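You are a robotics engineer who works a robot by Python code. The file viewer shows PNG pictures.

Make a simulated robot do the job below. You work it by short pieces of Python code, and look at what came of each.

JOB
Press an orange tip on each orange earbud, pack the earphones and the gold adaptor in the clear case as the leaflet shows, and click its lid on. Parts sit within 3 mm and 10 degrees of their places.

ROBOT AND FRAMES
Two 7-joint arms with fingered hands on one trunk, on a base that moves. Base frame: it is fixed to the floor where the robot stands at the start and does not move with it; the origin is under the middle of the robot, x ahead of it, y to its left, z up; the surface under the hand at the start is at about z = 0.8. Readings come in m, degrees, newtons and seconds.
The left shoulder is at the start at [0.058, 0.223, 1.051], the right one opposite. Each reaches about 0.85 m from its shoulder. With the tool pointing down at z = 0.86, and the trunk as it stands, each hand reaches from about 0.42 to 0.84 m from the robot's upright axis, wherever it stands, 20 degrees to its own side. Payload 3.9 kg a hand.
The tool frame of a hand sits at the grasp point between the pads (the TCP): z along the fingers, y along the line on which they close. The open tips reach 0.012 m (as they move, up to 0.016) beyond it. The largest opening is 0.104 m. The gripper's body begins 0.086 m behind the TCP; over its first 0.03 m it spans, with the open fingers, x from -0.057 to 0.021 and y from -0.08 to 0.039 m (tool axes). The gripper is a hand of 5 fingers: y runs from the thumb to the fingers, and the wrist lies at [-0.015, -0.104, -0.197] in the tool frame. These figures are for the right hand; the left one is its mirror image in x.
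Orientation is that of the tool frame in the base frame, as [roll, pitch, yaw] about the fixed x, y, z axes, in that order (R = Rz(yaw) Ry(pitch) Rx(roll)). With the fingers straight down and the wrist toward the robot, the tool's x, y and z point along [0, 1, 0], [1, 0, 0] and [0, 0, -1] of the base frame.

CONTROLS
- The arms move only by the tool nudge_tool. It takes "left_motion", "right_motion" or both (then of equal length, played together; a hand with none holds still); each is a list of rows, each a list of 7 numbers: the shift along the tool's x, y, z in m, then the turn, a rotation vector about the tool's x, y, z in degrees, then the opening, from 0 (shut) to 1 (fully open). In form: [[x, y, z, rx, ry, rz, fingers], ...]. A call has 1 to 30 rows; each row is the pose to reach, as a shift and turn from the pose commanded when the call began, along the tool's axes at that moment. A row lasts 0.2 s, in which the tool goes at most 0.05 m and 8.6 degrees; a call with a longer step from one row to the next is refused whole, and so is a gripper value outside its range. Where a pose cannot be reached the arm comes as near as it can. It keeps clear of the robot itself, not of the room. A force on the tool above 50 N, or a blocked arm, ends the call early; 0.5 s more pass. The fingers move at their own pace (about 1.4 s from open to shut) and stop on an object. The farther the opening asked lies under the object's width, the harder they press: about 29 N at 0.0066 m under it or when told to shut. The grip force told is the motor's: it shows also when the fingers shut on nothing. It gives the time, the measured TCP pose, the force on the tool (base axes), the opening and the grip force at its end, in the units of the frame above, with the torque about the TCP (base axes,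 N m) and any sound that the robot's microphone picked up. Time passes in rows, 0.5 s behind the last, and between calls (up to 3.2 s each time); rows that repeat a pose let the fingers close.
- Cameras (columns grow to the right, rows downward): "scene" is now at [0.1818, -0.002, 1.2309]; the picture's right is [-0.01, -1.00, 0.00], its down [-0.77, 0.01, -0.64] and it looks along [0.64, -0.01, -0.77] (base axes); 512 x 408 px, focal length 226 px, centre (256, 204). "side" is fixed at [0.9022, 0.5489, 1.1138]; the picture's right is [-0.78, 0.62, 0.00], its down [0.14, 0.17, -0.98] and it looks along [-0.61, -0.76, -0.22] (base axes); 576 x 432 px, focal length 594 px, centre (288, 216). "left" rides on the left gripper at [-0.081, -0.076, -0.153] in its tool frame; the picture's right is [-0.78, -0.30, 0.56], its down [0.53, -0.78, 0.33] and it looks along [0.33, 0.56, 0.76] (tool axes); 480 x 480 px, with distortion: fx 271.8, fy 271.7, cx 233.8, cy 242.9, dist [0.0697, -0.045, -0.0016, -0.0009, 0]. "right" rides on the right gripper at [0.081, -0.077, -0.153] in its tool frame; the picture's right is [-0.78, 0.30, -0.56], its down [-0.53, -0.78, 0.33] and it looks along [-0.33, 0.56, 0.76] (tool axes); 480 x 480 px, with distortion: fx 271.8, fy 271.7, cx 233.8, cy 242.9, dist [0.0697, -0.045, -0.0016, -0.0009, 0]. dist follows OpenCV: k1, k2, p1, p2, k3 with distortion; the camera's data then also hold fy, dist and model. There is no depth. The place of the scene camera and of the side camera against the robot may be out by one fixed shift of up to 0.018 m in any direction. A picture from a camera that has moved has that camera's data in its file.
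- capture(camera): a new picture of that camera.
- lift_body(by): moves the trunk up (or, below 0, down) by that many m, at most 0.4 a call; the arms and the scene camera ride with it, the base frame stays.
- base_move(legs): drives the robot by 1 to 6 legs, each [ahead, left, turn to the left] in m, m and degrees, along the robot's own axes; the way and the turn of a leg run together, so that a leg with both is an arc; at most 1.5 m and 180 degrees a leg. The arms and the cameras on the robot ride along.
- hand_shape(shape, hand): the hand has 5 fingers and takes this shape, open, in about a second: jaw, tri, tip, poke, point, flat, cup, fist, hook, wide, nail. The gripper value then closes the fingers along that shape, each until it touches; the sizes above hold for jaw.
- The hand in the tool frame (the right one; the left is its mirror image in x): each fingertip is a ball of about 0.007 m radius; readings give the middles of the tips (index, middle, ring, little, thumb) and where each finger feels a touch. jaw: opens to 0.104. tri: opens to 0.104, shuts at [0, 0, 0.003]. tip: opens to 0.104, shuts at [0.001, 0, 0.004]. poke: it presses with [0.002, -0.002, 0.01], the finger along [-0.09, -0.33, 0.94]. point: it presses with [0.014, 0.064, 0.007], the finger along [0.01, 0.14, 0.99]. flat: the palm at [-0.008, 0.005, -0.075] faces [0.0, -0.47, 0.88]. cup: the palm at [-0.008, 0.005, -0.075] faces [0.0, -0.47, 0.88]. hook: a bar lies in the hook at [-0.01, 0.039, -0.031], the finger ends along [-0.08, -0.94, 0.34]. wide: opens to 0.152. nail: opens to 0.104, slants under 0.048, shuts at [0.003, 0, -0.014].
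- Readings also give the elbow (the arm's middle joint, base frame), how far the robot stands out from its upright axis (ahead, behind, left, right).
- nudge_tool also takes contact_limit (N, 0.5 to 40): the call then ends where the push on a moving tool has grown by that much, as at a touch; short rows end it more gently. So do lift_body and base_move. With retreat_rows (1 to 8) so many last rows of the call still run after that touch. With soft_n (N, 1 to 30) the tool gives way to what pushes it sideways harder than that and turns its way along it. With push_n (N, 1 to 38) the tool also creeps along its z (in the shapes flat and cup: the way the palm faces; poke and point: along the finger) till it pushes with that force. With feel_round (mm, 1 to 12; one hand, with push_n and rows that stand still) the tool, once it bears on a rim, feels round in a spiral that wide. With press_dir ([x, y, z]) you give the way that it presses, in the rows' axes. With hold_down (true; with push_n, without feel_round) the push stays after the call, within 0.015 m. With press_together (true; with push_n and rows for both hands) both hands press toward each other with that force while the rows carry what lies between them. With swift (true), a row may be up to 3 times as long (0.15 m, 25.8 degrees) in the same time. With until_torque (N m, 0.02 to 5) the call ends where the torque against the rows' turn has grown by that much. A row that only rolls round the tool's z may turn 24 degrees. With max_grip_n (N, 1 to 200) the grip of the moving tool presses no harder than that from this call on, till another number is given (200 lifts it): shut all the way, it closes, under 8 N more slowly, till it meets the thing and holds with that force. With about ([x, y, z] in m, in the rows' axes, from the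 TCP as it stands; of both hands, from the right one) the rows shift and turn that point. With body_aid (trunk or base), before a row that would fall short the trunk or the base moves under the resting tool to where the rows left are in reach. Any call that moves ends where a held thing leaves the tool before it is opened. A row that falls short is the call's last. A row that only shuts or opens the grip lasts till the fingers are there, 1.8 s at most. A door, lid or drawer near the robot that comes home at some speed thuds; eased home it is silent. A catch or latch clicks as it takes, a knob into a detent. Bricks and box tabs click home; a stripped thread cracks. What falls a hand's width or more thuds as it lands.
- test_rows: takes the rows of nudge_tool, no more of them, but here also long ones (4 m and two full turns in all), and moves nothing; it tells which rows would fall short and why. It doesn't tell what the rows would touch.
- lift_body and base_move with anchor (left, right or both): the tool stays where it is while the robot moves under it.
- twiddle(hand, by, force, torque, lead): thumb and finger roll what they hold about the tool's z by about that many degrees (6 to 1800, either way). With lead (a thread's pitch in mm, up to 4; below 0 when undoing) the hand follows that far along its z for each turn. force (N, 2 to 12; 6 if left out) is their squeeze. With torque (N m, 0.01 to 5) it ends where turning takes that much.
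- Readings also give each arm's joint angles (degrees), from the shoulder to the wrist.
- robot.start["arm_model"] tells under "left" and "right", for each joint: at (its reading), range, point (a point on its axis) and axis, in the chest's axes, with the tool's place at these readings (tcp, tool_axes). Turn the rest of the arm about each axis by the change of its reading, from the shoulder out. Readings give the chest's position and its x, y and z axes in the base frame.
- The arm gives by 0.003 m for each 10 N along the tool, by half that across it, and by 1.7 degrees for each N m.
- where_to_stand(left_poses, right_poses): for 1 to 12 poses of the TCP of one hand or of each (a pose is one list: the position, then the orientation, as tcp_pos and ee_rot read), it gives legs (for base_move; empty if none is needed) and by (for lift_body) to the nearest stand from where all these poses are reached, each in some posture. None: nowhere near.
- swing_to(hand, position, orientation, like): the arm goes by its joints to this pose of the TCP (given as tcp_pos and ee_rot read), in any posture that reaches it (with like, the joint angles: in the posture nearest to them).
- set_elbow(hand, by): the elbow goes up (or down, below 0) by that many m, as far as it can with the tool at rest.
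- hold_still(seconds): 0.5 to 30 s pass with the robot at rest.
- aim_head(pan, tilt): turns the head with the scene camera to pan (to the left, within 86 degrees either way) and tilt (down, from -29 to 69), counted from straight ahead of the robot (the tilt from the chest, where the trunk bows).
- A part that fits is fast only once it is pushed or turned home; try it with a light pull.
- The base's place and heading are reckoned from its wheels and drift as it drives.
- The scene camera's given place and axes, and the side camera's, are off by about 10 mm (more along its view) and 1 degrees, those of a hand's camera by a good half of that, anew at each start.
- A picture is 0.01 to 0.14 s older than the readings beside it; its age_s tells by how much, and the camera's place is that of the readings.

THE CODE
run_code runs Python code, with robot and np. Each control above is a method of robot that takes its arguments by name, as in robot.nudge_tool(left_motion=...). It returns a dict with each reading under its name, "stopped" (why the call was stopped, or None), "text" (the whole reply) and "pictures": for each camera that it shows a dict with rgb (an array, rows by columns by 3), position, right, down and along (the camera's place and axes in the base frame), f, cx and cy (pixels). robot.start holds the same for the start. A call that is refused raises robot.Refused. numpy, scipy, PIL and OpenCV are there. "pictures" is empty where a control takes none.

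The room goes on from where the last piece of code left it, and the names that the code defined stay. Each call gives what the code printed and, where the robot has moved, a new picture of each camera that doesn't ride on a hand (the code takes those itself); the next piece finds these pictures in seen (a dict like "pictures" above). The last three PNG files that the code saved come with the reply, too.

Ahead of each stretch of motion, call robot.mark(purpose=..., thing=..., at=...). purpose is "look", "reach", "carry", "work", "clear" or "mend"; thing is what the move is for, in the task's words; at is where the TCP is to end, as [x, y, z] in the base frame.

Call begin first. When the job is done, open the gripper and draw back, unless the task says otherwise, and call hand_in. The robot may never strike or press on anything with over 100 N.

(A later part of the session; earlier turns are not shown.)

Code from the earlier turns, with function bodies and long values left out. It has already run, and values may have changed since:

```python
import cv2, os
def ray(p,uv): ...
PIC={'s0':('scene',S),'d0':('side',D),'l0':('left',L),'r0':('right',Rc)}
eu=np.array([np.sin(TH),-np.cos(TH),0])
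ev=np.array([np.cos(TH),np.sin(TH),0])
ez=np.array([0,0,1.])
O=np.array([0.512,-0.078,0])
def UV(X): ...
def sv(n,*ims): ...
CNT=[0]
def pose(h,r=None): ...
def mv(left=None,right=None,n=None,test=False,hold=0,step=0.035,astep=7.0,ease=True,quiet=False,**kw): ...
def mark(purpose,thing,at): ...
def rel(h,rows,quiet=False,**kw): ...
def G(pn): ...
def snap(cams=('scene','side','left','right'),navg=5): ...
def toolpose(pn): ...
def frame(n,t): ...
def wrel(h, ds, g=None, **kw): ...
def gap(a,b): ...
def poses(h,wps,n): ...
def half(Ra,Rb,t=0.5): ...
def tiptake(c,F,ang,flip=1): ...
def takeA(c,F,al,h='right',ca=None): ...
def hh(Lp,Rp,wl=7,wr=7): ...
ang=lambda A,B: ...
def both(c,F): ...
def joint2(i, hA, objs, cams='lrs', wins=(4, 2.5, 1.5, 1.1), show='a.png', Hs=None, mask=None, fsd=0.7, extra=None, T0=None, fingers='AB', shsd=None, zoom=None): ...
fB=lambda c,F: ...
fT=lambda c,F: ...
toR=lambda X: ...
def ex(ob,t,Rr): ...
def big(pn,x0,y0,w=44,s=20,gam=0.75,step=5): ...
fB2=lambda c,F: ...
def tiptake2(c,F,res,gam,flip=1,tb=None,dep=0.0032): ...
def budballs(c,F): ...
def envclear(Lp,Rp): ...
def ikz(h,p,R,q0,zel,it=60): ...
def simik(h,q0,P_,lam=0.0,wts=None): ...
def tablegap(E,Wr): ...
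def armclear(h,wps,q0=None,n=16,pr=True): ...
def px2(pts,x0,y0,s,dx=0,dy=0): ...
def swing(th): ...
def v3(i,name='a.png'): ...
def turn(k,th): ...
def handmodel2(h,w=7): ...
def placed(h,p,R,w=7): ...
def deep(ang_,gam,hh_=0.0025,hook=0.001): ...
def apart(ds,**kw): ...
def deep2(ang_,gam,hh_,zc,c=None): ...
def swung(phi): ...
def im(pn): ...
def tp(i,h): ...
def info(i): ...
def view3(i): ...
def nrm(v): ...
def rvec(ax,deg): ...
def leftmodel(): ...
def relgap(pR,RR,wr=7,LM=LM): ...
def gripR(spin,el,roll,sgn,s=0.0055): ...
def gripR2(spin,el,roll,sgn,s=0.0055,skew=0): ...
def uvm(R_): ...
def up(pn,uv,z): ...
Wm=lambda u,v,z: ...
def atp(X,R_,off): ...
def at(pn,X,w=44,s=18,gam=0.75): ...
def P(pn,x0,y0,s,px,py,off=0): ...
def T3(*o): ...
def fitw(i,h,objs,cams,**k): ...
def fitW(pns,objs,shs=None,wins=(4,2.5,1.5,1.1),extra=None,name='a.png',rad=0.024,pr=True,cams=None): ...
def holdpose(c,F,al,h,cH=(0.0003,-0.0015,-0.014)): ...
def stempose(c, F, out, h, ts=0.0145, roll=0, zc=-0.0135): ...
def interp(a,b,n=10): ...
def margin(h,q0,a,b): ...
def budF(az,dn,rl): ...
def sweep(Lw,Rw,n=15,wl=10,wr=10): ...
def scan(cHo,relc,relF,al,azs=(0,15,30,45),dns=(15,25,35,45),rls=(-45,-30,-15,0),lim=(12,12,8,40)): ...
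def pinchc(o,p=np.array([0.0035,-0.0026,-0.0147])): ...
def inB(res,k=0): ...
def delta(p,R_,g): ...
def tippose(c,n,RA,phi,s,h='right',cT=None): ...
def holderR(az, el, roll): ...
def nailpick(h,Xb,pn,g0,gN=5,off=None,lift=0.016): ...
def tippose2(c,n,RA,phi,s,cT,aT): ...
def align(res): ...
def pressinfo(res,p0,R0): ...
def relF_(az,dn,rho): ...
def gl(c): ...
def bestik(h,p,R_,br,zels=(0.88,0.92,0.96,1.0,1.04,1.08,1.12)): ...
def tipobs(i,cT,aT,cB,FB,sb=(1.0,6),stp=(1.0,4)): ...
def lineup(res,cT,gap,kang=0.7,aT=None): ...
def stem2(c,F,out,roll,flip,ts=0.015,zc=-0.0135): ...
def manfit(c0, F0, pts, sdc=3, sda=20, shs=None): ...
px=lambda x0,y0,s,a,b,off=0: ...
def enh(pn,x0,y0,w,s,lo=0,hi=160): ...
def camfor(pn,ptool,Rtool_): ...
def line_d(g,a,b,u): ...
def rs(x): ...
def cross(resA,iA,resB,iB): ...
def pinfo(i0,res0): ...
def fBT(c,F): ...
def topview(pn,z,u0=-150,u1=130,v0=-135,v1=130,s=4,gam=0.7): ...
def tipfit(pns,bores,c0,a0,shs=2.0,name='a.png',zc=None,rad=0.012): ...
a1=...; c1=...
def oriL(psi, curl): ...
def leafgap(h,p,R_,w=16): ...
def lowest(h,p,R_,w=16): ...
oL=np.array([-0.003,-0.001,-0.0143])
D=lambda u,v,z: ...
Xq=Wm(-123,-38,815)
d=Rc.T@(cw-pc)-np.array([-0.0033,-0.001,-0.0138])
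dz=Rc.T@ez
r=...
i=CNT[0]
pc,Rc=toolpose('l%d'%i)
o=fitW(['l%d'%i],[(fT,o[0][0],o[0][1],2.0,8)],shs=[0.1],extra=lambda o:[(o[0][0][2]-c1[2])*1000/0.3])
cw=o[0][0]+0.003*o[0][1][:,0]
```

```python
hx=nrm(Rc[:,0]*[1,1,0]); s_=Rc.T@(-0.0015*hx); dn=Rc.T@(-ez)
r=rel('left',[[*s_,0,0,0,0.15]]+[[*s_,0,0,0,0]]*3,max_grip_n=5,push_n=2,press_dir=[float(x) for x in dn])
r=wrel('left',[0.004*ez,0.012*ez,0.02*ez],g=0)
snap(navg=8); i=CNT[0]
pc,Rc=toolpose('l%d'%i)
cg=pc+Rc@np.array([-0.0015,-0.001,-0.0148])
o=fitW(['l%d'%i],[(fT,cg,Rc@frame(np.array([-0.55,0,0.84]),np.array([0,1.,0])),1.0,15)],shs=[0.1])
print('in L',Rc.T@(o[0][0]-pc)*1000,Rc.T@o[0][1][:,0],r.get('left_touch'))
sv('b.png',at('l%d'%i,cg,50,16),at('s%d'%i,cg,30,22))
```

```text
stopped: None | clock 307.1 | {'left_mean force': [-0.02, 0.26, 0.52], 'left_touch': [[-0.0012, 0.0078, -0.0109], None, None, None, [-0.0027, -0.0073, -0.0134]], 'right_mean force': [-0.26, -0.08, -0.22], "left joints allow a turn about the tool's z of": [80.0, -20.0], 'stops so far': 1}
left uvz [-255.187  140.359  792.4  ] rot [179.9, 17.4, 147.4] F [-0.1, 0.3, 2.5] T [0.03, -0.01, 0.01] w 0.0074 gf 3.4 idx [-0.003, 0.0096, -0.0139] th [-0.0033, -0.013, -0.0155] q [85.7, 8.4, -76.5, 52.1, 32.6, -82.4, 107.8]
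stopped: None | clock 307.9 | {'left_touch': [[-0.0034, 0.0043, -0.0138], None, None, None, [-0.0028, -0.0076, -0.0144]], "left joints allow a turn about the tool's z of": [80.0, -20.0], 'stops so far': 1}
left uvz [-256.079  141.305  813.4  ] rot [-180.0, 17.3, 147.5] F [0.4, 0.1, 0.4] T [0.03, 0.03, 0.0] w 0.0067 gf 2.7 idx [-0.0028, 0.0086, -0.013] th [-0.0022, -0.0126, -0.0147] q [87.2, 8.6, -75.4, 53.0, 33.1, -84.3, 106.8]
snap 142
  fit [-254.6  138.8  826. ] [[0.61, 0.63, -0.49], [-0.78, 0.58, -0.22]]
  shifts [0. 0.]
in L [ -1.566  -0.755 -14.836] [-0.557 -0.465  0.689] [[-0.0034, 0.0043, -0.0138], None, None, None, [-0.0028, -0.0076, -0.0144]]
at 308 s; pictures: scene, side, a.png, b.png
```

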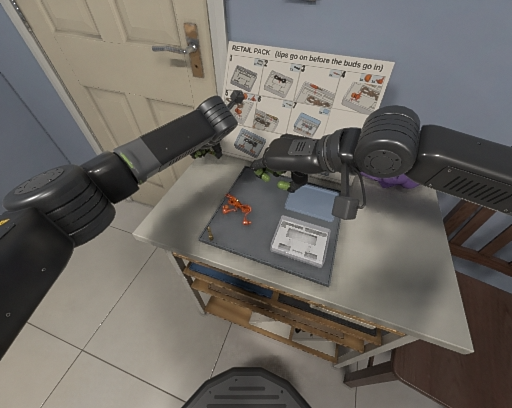

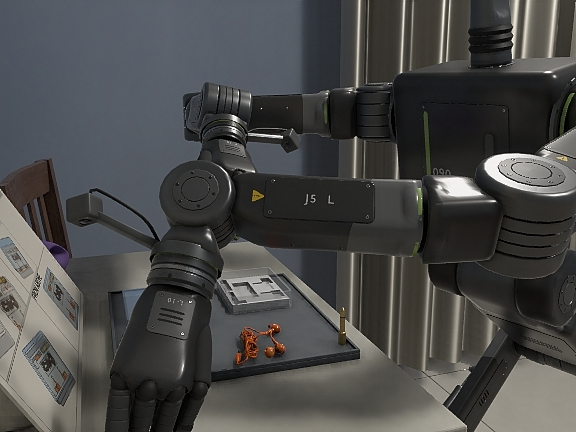

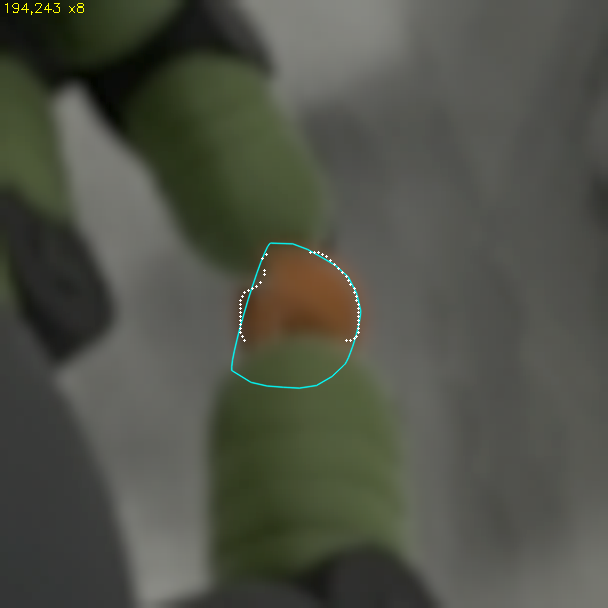

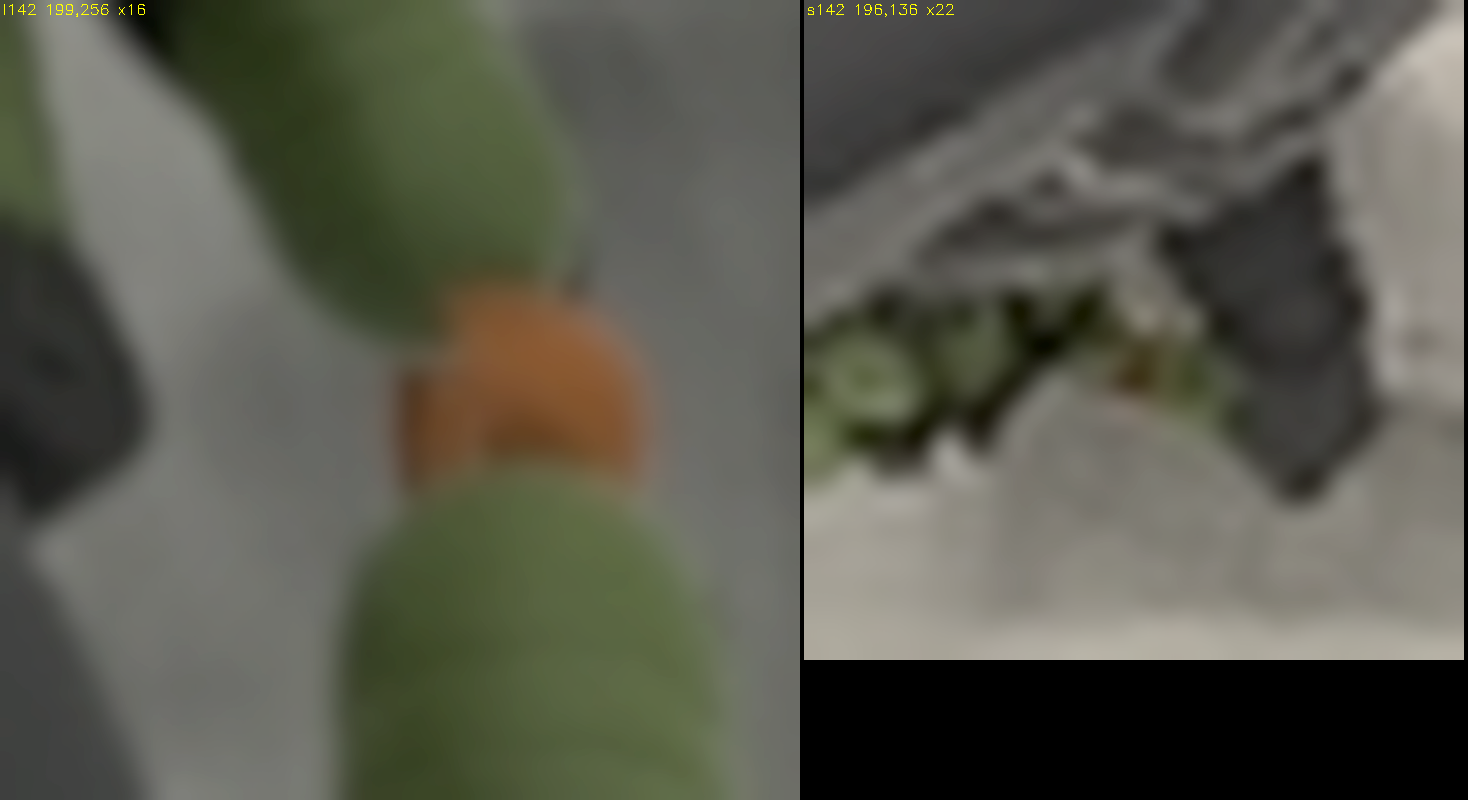

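```python
cwL=np.array([-0.004,-0.001,-0.0125]); aL1=np.array([-0.55,0,0.84])
pL,RL=pose('left'); pR,RR=pose('right')
pPark=Wm(150,-20,930); RPark=RR
for psi in (-25,-10,10,30):
    S=Wm(-88,72,808.1+6.2)
    Rs=oriL(psi,17); ps=S-Rs@cwL
    Rt=oriL(psi,-48); pt=S+0.0015*ez-Rt@oL
    Rf=oriL(psi,58); pf=Wm(-88,72,846)-Rf@oL
    Lw=[(Wm(-200,115,830),half(RL,Rs,0.3),0),(ps+0.02*ez,Rs,0),(ps,Rs,0),(pt,Rt,0),(pt+0.02*ez,half(Rt,Rf,0.5),0),(pf,Rf,0)]
    a=armclear('left',Lw,n=40)
    print(psi,'tilt pose',round(envclear((pt,Rt),(pPark,RPark))),lowest('left',pt,Rt)['cam'],hh((pt,Rt),(pPark,RPark),16,16)[0],'flip',round(envclear((pf,Rf),(pPark,RPark))),lowest('left',pf,Rf)['curl'],leafgap('left',pf,Rf),[np.round(a[2][k][0]).tolist() for k in (14,24)])
armclear('right',[(pPark,RPark,0.15)])
```

```text
left forearm-table min 77 (row 39) end 77 | margin min 31 end 31 | elbow z end 0.945 [ 79.   9. -56.  35. 118. -75. -15.]
-25 tilt pose -4 [25.0, -70.0, np.float64(829.1)] (np.float64(82.9), 'Lpalm-Rindex') flip 4 [-121.0, 124.0, np.float64(811.7)] 41 [[84.0, 19.0, -71.0, 69.0, 83.0, -58.0, 10.0], [93.0, 11.0, -96.0, 88.0, 31.0, -71.0, 31.0]]
left forearm-table min 58 (row 39) end 58 | margin min 24 end 42 | elbow z end 0.908 [ 71.  19. -55.  61. 108. -56.   6.]
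-10 tilt pose -4 [58.0, -36.0, np.float64(829.1)] (np.float64(37.2), 'Lpalm-Rindex') flip 4 [-133.0, 114.0, np.float64(811.7)] 50 [[83.0, 20.0, -75.0, 76.0, 71.0, -55.0, 28.0], [95.0, 7.0, -96.0, 82.0, 37.0, -79.0, 41.0]]
left forearm-table min 59 (row 39) end 59 | margin min 13 end 50 | elbow z end 0.899 [ 67.  28. -61.  82.  82. -35.  45.]
10 tilt pose 0 [86.0, 20.0, np.float64(829.1)] (np.float64(-28.5), 'Lpalm-Rindex') flip 4 [-145.0, 95.0, np.float64(811.7)] 63 [[87.0, 16.0, -82.0, 83.0, 48.0, -70.0, 61.0], [95.0, 2.0, -94.0, 73.0, 42.0, -89.0, 55.0]]
left forearm-table min 60 (row 39) end 60 | margin min 0 end 48 | elbow z end 0.891 [ 65.  29. -65.  96.  33. -38. 100.]
30 tilt pose 0 [93.0, 83.0, np.float64(829.1)] (np.float64(-27.0), 'Lpalm-Rcurl') flip 4 [-150.0, 75.0, np.float64(811.7)] 72 [[91.0, 4.0, -86.0, 73.0, 43.0, -90.0, 75.0], [94.0, -2.0, -90.0, 66.0, 44.0, -96.0, 69.0]]
right forearm-table min 186 (row 0) end 217 | margin min 18 end 18 | elbow z end 1.051 [ 95.  81. -77. 126. 109. -43. -36.]
at 308 s; pictures: none, as the robot has not moved
```

```python
psi=-12; S=Wm(-84,70,808.1+6.2)
Rs=oriL(psi,17); ps=S-Rs@cwL
Lw=[(Wm(-205,118,826),half(RL,Rs,0.3),0),(Wm(-140,92,828),half(RL,Rs,0.7),0),(ps+0.014*ez,Rs,0)]
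Rw=[(pPark,RPark,0.15)]
a=armclear('left',Lw); sweep(Lw,Rw,12,8,16); print([leafgap('left',p[0],p[1]) for p in poses('left',Lw,12)])
mark('mend','first orange tip',ps)
r=mv(Lw,Rw,n=17)
snap(navg=8); i=CNT[0]; print(r.get('left_touch'))
pc,Rc=toolpose('l%d'%i); cg=pc+Rc@cwL
sv('b.png',at('l%d'%i,cg,50,16),at('d%d'%i,cg,50,16))
```

```text
left forearm-table min 123 (row 15) end 123 | margin min 31 end 43 | elbow z end 0.970 [ 84.  20. -74.  76.  74. -56.  25.]
hands [63, 74, 88, 107, 120, 119, 123, 129, 132, 138, 144, 150] Lpalm-Rcurl
env [np.float64(-2.0290032480973776), np.float64(13.270317558900125), np.float64(14.241679725847723), np.float64(15.61203727259841), np.float64(16.413461637764332), np.float64(17.93279193427322), np.float64(20.276915119275042), np.float64(23.4423636620735), 22, 19, 16, 13]
[32, 34, 39, 42, 42, 44, 46, 49, 50, 53, 55, 58]
stopped: None | clock 311.8 | {'left_touch': [[-0.003, 0.0038, -0.0131], None, None, None, [-0.0024, -0.0068, -0.0149]], "left joints allow a turn about the tool's z of": [70.0, -110.0], "right joints allow a turn about the tool's z of": [50.0, -180.0], 'stops so far': 1}
left uvz [-84.09   68.071 815.9  ] rot [179.8, 17.0, 57.0] F [0.0, -0.1, 1.2] T [0.0, -0.02, 0.02] w 0.0067 gf 3.2 idx [-0.0028, 0.0086, -0.013] th [-0.0022, -0.0126, -0.0147] q [83.1, 21.3, -73.7, 77.3, 73.8, -56.0, 25.6]
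right uvz [150.041 -20.808 930.2  ] rot [163.2, 14.7, 157.2] F [-0.7, 0.4, -0.4] T [-0.02, 0.01, 0.01] w 0.0172 gf 0.1 idx [0.0034, 0.0158, -0.0142] th [0.0029, -0.0161, -0.0155] q [92.1, 80.8, -75.0, 126.1, 107.1, -43.2, -34.4]
snap 143
[[-0.003, 0.0038, -0.0131], None, None, None, [-0.0024, -0.0068, -0.0149]]
at 312 s; pictures: scene, side, b.png
```

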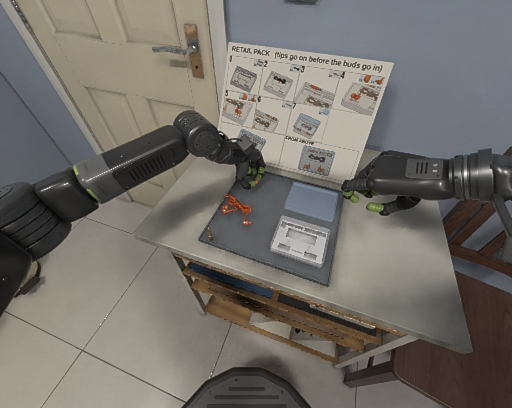

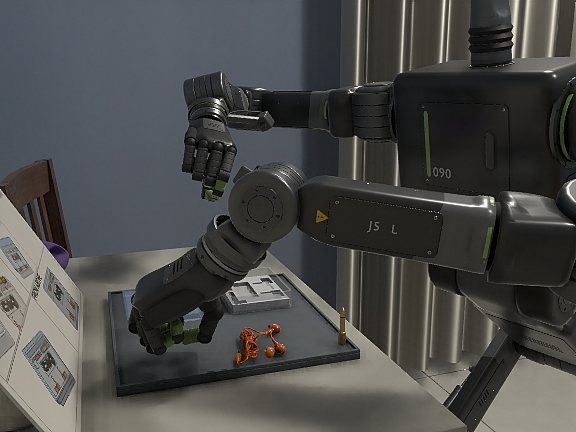

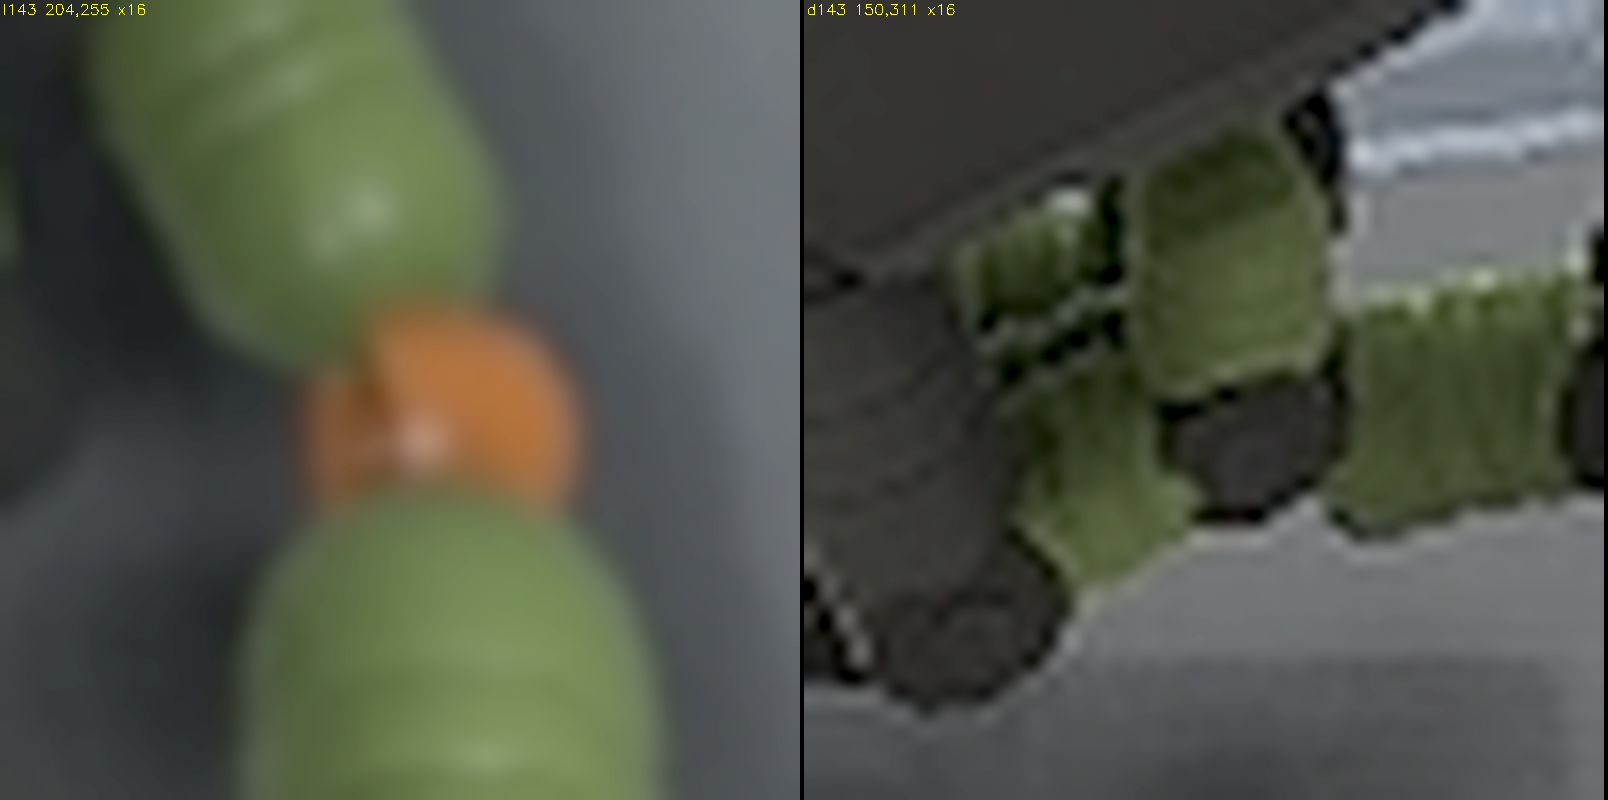

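```python
r=wrel('left',[-0.006*ez,-0.0105*ez,-0.013*ez,-0.015*ez],g=0,contact_limit=2.0)
r=rel('left',[[0,0,0,0,0,0,0.1],[0,0,0,0,0,0,0.14],[0,0,0,0,0,0,0.19]])
snap(navg=8); i=CNT[0]
pc,Rc=toolpose('l%d'%i); cg=pc+Rc@cwL; print(UV(cg)*1000,r.get('left_touch'))
sv('b.png',at('l%d'%i,cg,50,16),at('d%d'%i,cg,50,16))
```

```text
stopped: stopped in row 4 (left hand): the force on the tool changed by as much as was asked; the commanded pose now lies on the row's line, as far along as the tool got | clock 313.3 | {'left_touch': [[-0.0026, 0.005, -0.0131], None, None, None, [-0.0024, -0.0075, -0.0151]], "left joints allow a turn about the tool's z of": [70.0, -110.0], 'stops so far': 1, 'stopped in row 4 (left hand)': "the force on the tool changed by as much as was asked; the commanded pose now lies on the row's line, as far along as the tool got"}
left uvz [-82.851  68.753 801.   ] rot [179.9, 17.0, 57.2] F [-0.7, 0.0, 1.9] T [0.01, 0.01, -0.04] w 0.007 gf 3.4 idx [-0.0027, 0.0087, -0.0141] th [-0.0022, -0.0126, -0.0147] q [81.7, 20.9, -73.9, 76.6, 72.9, -54.8, 25.1]
stopped: None | clock 315.0 | {'left_mean force': [0.0, 0.19, 0.86], 'left_touch': [None, None, None, None, [0.0022, -0.0225, -0.0078]], 'right_mean force': [-0.06, 0.11, 0.2], "left joints allow a turn about the tool's z of": [70.0, -110.0], 'stops so far': 1}
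left uvz [-83.154  68.424 801.1  ] rot [-180.0, 17.0, 57.2] F [-0.3, 0.2, 1.3] T [-0.01, 0.04, 0.01] w 0.0216 gf 0.1 idx [-0.0029, 0.0179, -0.0148] th [-0.0028, -0.0201, -0.0142] q [81.7, 21.0, -73.9, 76.6, 73.0, -54.9, 25.1]
snap 144
[-84.356  67.458 814.948] [None, None, None, None, [0.0022, -0.0225, -0.0078]]
at 315 s; pictures: scene, side, b.png
```

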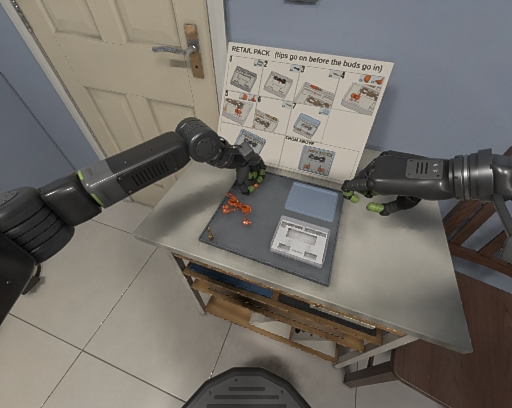

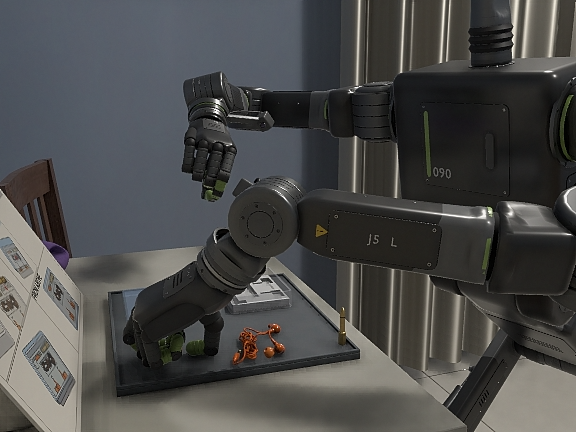

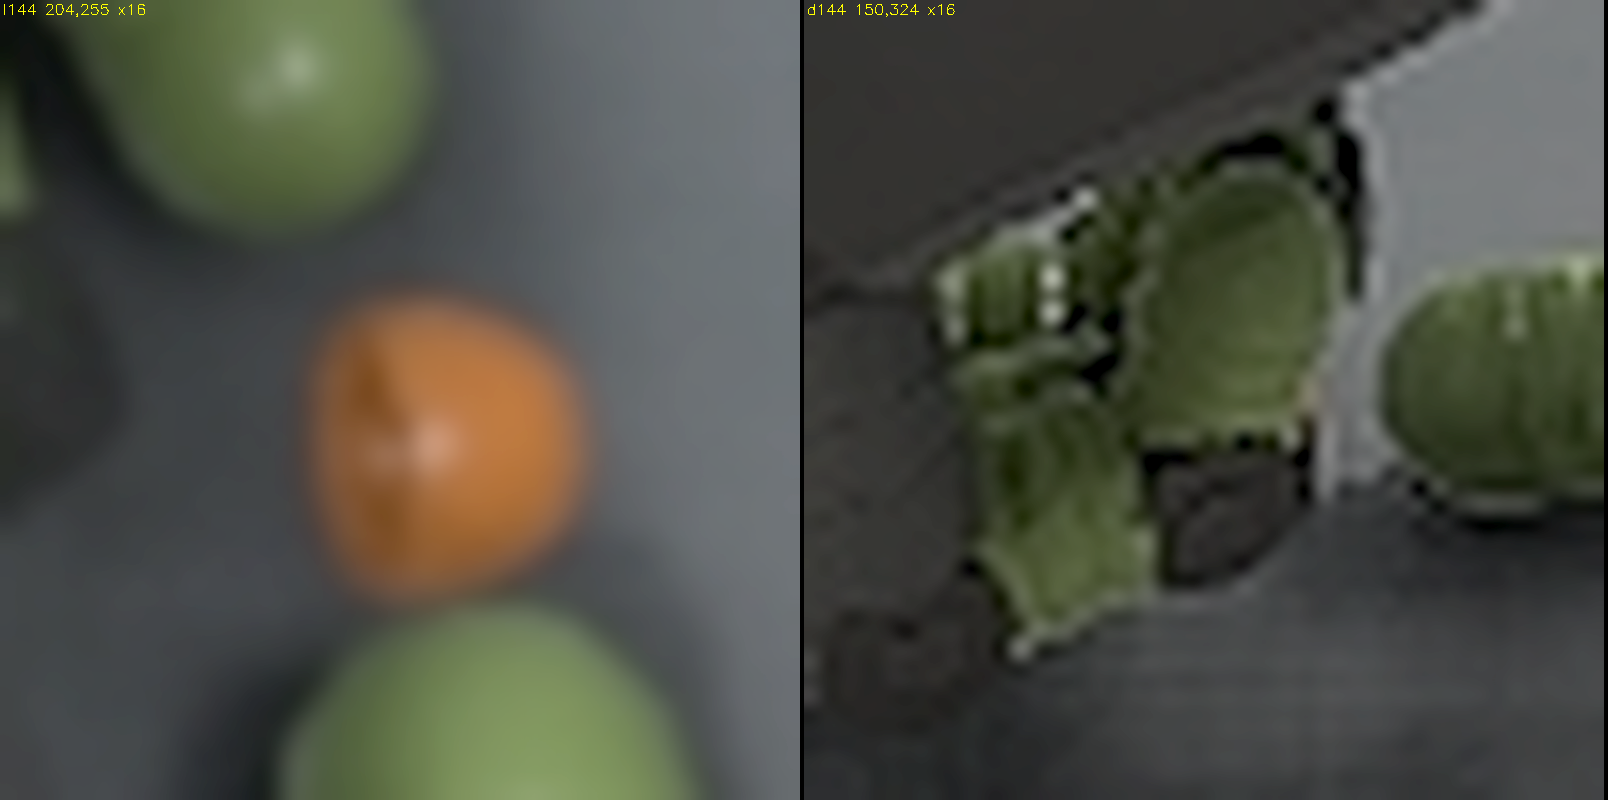

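```python
c1,a1=tipfit(['l144'],[(px(204,255,16,362,452),0.3)],cg-0.003*(Rc@aL1),Rc@aL1,shs=0.1,zc=0.8081)
cw=c1+0.003*a1
az=np.degrees(np.arctan2(a1@ev,a1@eu)); print(UV(cw)*1000,az)
```

```text
base [-87.5  67.1 815.8] axis [ 0.81 -0.27 -0.53] az -18 el -32 cost 1.8 [ 0.4  0.  -0. ]
[-85.075  66.31  814.226] -18.182890231165757
at 315 s; pictures: a.png
```

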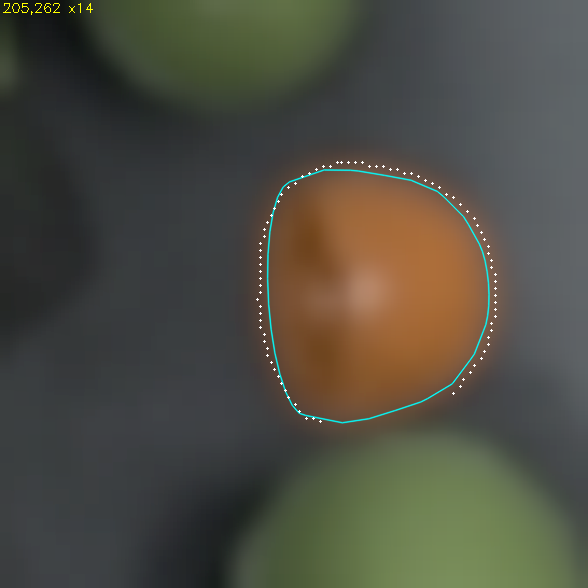

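```python
psi=-15; Rt=oriL(psi,-44); ah=nrm(a1*[1,1,0])
tgt=cw+0.0008*ah; tgt[2]=0.8081+0.0105
pL,RL=pose('left'); dpos=pL-pc
Lw=[(tgt+0.001*ez-half(RL,Rt,t)@oL,half(RL,Rt,t),0.19) for t in (0.15,0.35,0.55,0.75)]+[(tgt-Rt@oL,Rt,0.18)]
print(lowest('left',*Lw[-1][:2])); a=armclear('left',Lw); sweep(Lw,None,10,19,16)
```

```text
{'index': [-81.0, 80.0, np.float64(811.4)], 'thumb': [-88.0, 50.0, np.float64(811.8)], 'curl': [-81.0, 71.0, np.float64(832.1)], 'palm': [-23.0, 74.0, np.float64(854.7)], 'cam': [49.0, -53.0, np.float64(843.1)], 'inail': [-84.0, 77.0, np.float64(810.4)], 'tnail': [-89.0, 55.0, np.float64(810.9)]}
left forearm-table min 112 (row 15) end 112 | margin min 28 end 28 | elbow z end 1.020 [  95.    5. -100.   85.   30.  -82.   39.]
hands [136, 121, 105, 90, 78, 70, 69, 73, 69, 60] Lpalm-Rindex
env [1, 4, 4, 4, 3, 3, 3, 3, 3, 2]
at 315 s; pictures: none, as the robot has not moved
```

```python
mark('mend','first orange tip',Lw[-1][0])
r=mv(Lw,None,n=12,contact_limit=4)
snap(navg=8); i=CNT[0]
pc,Rc=toolpose('l%d'%i)
o=fitW(['l%d'%i],[(fT,c1,frame(a1,ez),2.0,4)],shs=[0.1],extra=lambda o:[(o[0][0][2]-c1[2])*1000/0.3])
cw=o[0][0]+0.003*o[0][1][:,0]; print('in L',Rc.T@(cw-pc)*1000,Rc.T@o[0][1][:,0],r.get('left_touch'),UV(pc+Rc@oL)*1000)
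sv('b.png',at('l%d'%i,cw,50,16),at('d%d'%i,cw,50,16))
```

```text
stopped: None | clock 318.1 | {"left joints allow a turn about the tool's z of": [100.0, -90.0], 'stops so far': 1}
left uvz [-96.482  71.726 811.9  ] rot [180.0, -44.1, 54.4] F [0.4, 0.8, 0.3] T [0.03, 0.02, 0.02] w 0.0198 gf 0.0 idx [-0.0029, 0.0179, -0.0148] th [-0.003, -0.0179, -0.0156] q [94.1, 5.9, -99.4, 85.4, 29.6, -82.0, 39.1]
snap 145
  fit [-91.8  70.3 815.7] [[0.79, -0.24, -0.57], [0.54, -0.18, 0.82]]
  shifts [-0. -0.]
in L [-5.173  1.338 -5.609] [-0.986 -0.03  -0.162] None [-85.715  66.151 821.731]
at 318 s; pictures: scene, side, a.png, b.png
```

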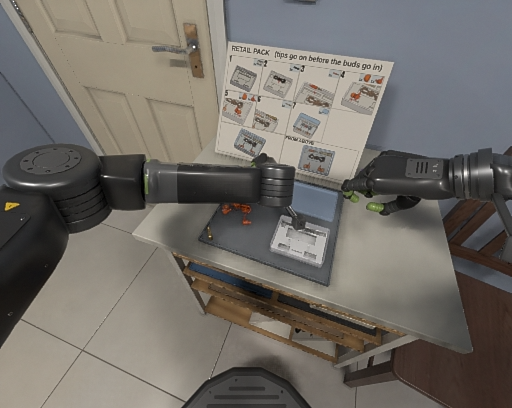

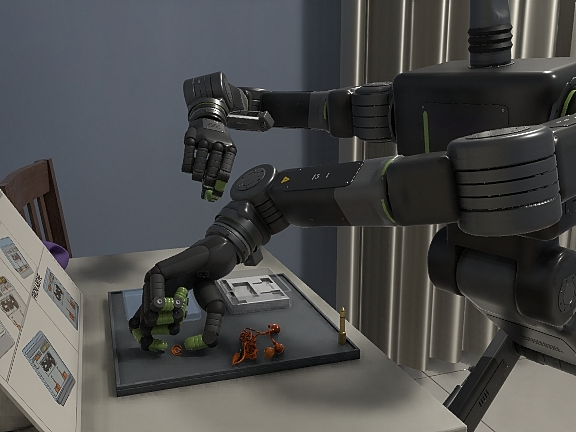

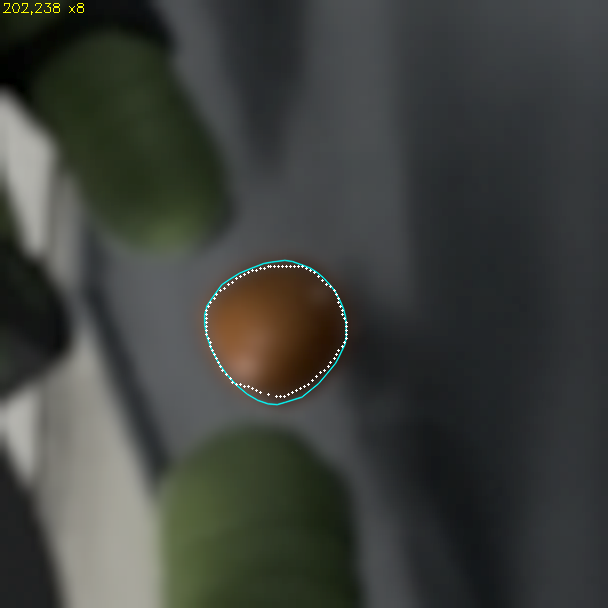

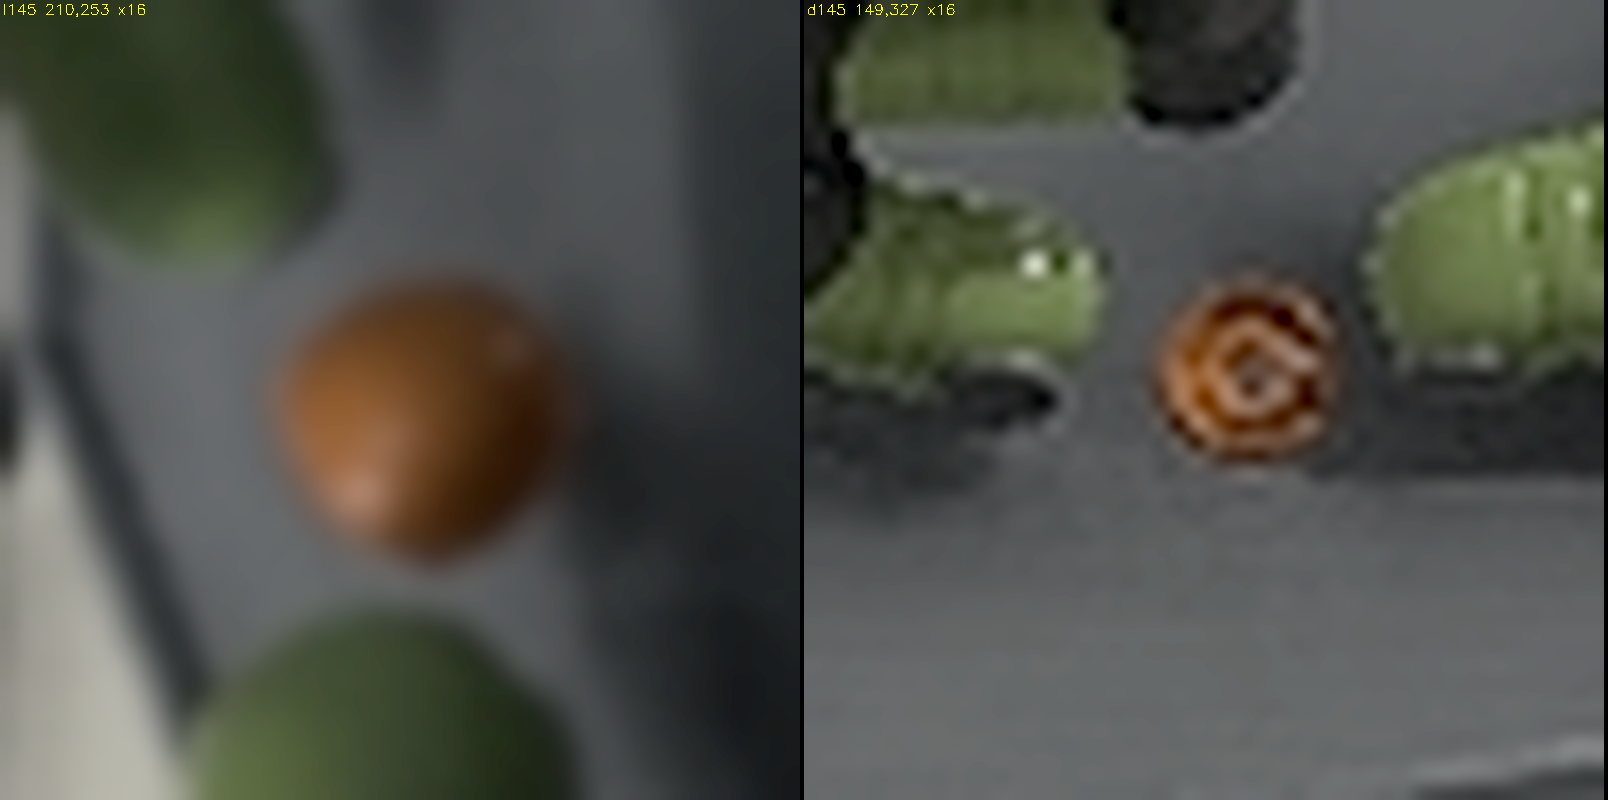

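```python
r=wrel('left',[-0.003*ez+0.0008*ah,-0.005*ez+0.001*ah,-0.0065*ez+0.001*ah],g=0.16,contact_limit=1.8)
snap(navg=8); i=CNT[0]
pc,Rc=toolpose('l%d'%i); print(r.get('left_touch'),UV(pc+Rc@oL)*1000,lowest('left',pc,Rc)['cam'])
a1=nrm(ray(G('d145'),(149+(1250-804)/16,327+372/16))[0]); print(UV(a1+O))
o=fitW(['l%d'%i],[(fT,c1,frame(a1,ez),3.0,2)],shs=[0.1],extra=lambda o:[((Rc.T@(o[0][0]-pc))[1]*1000+0.8)/0.5])
cw=o[0][0]+0.003*o[0][1][:,0]; print('in L',Rc.T@(cw-pc)*1000,Rc.T@o[0][1][:,0])
sv('b.png',at('l%d'%i,cw,50,16),big('d%d'%i,149,327,50,16))
```

```text
stopped: stopped in row 3 (left hand): the force on the tool changed by as much as was asked; the commanded pose now lies on the row's line, as far along as the tool got | clock 319.2 | {'left_touch': [[-0.0075, 0.0106, -0.0062], None, None, None, None], "left joints allow a turn about the tool's z of": [100.0, -90.0], 'stops so far': 1, 'stopped in row 3 (left hand)': "the force on the tool changed by as much as was asked; the commanded pose now lies on the row's line, as far along as the tool got"}
left uvz [-95.135  71.273 807.5  ] rot [179.8, -44.1, 54.4] F [0.8, 0.4, 1.2] T [0.0, -0.03, -0.04] w 0.0158 gf 0.0 idx [-0.0024, 0.0157, -0.0148] th [-0.0023, -0.0153, -0.0149] q [93.6, 5.6, -99.5, 85.1, 29.2, -81.9, 39.2]
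snap 146
[[-0.0075, 0.0106, -0.0062], None, None, None, None] [-83.944  66.284 816.239] [49.0, -53.0, np.float64(840.3)]
[ 0.897 -0.104 -0.43 ]
  fit [-90.3  68.3 814.3] [[0.89, -0.1, -0.44], [0.44, -0.05, 0.9]]
  shifts [0. 0.]
in L [-2.391 -0.262 -9.156] [-0.945  0.134 -0.298]
at 319 s; pictures: scene, side, a.png, b.png
```

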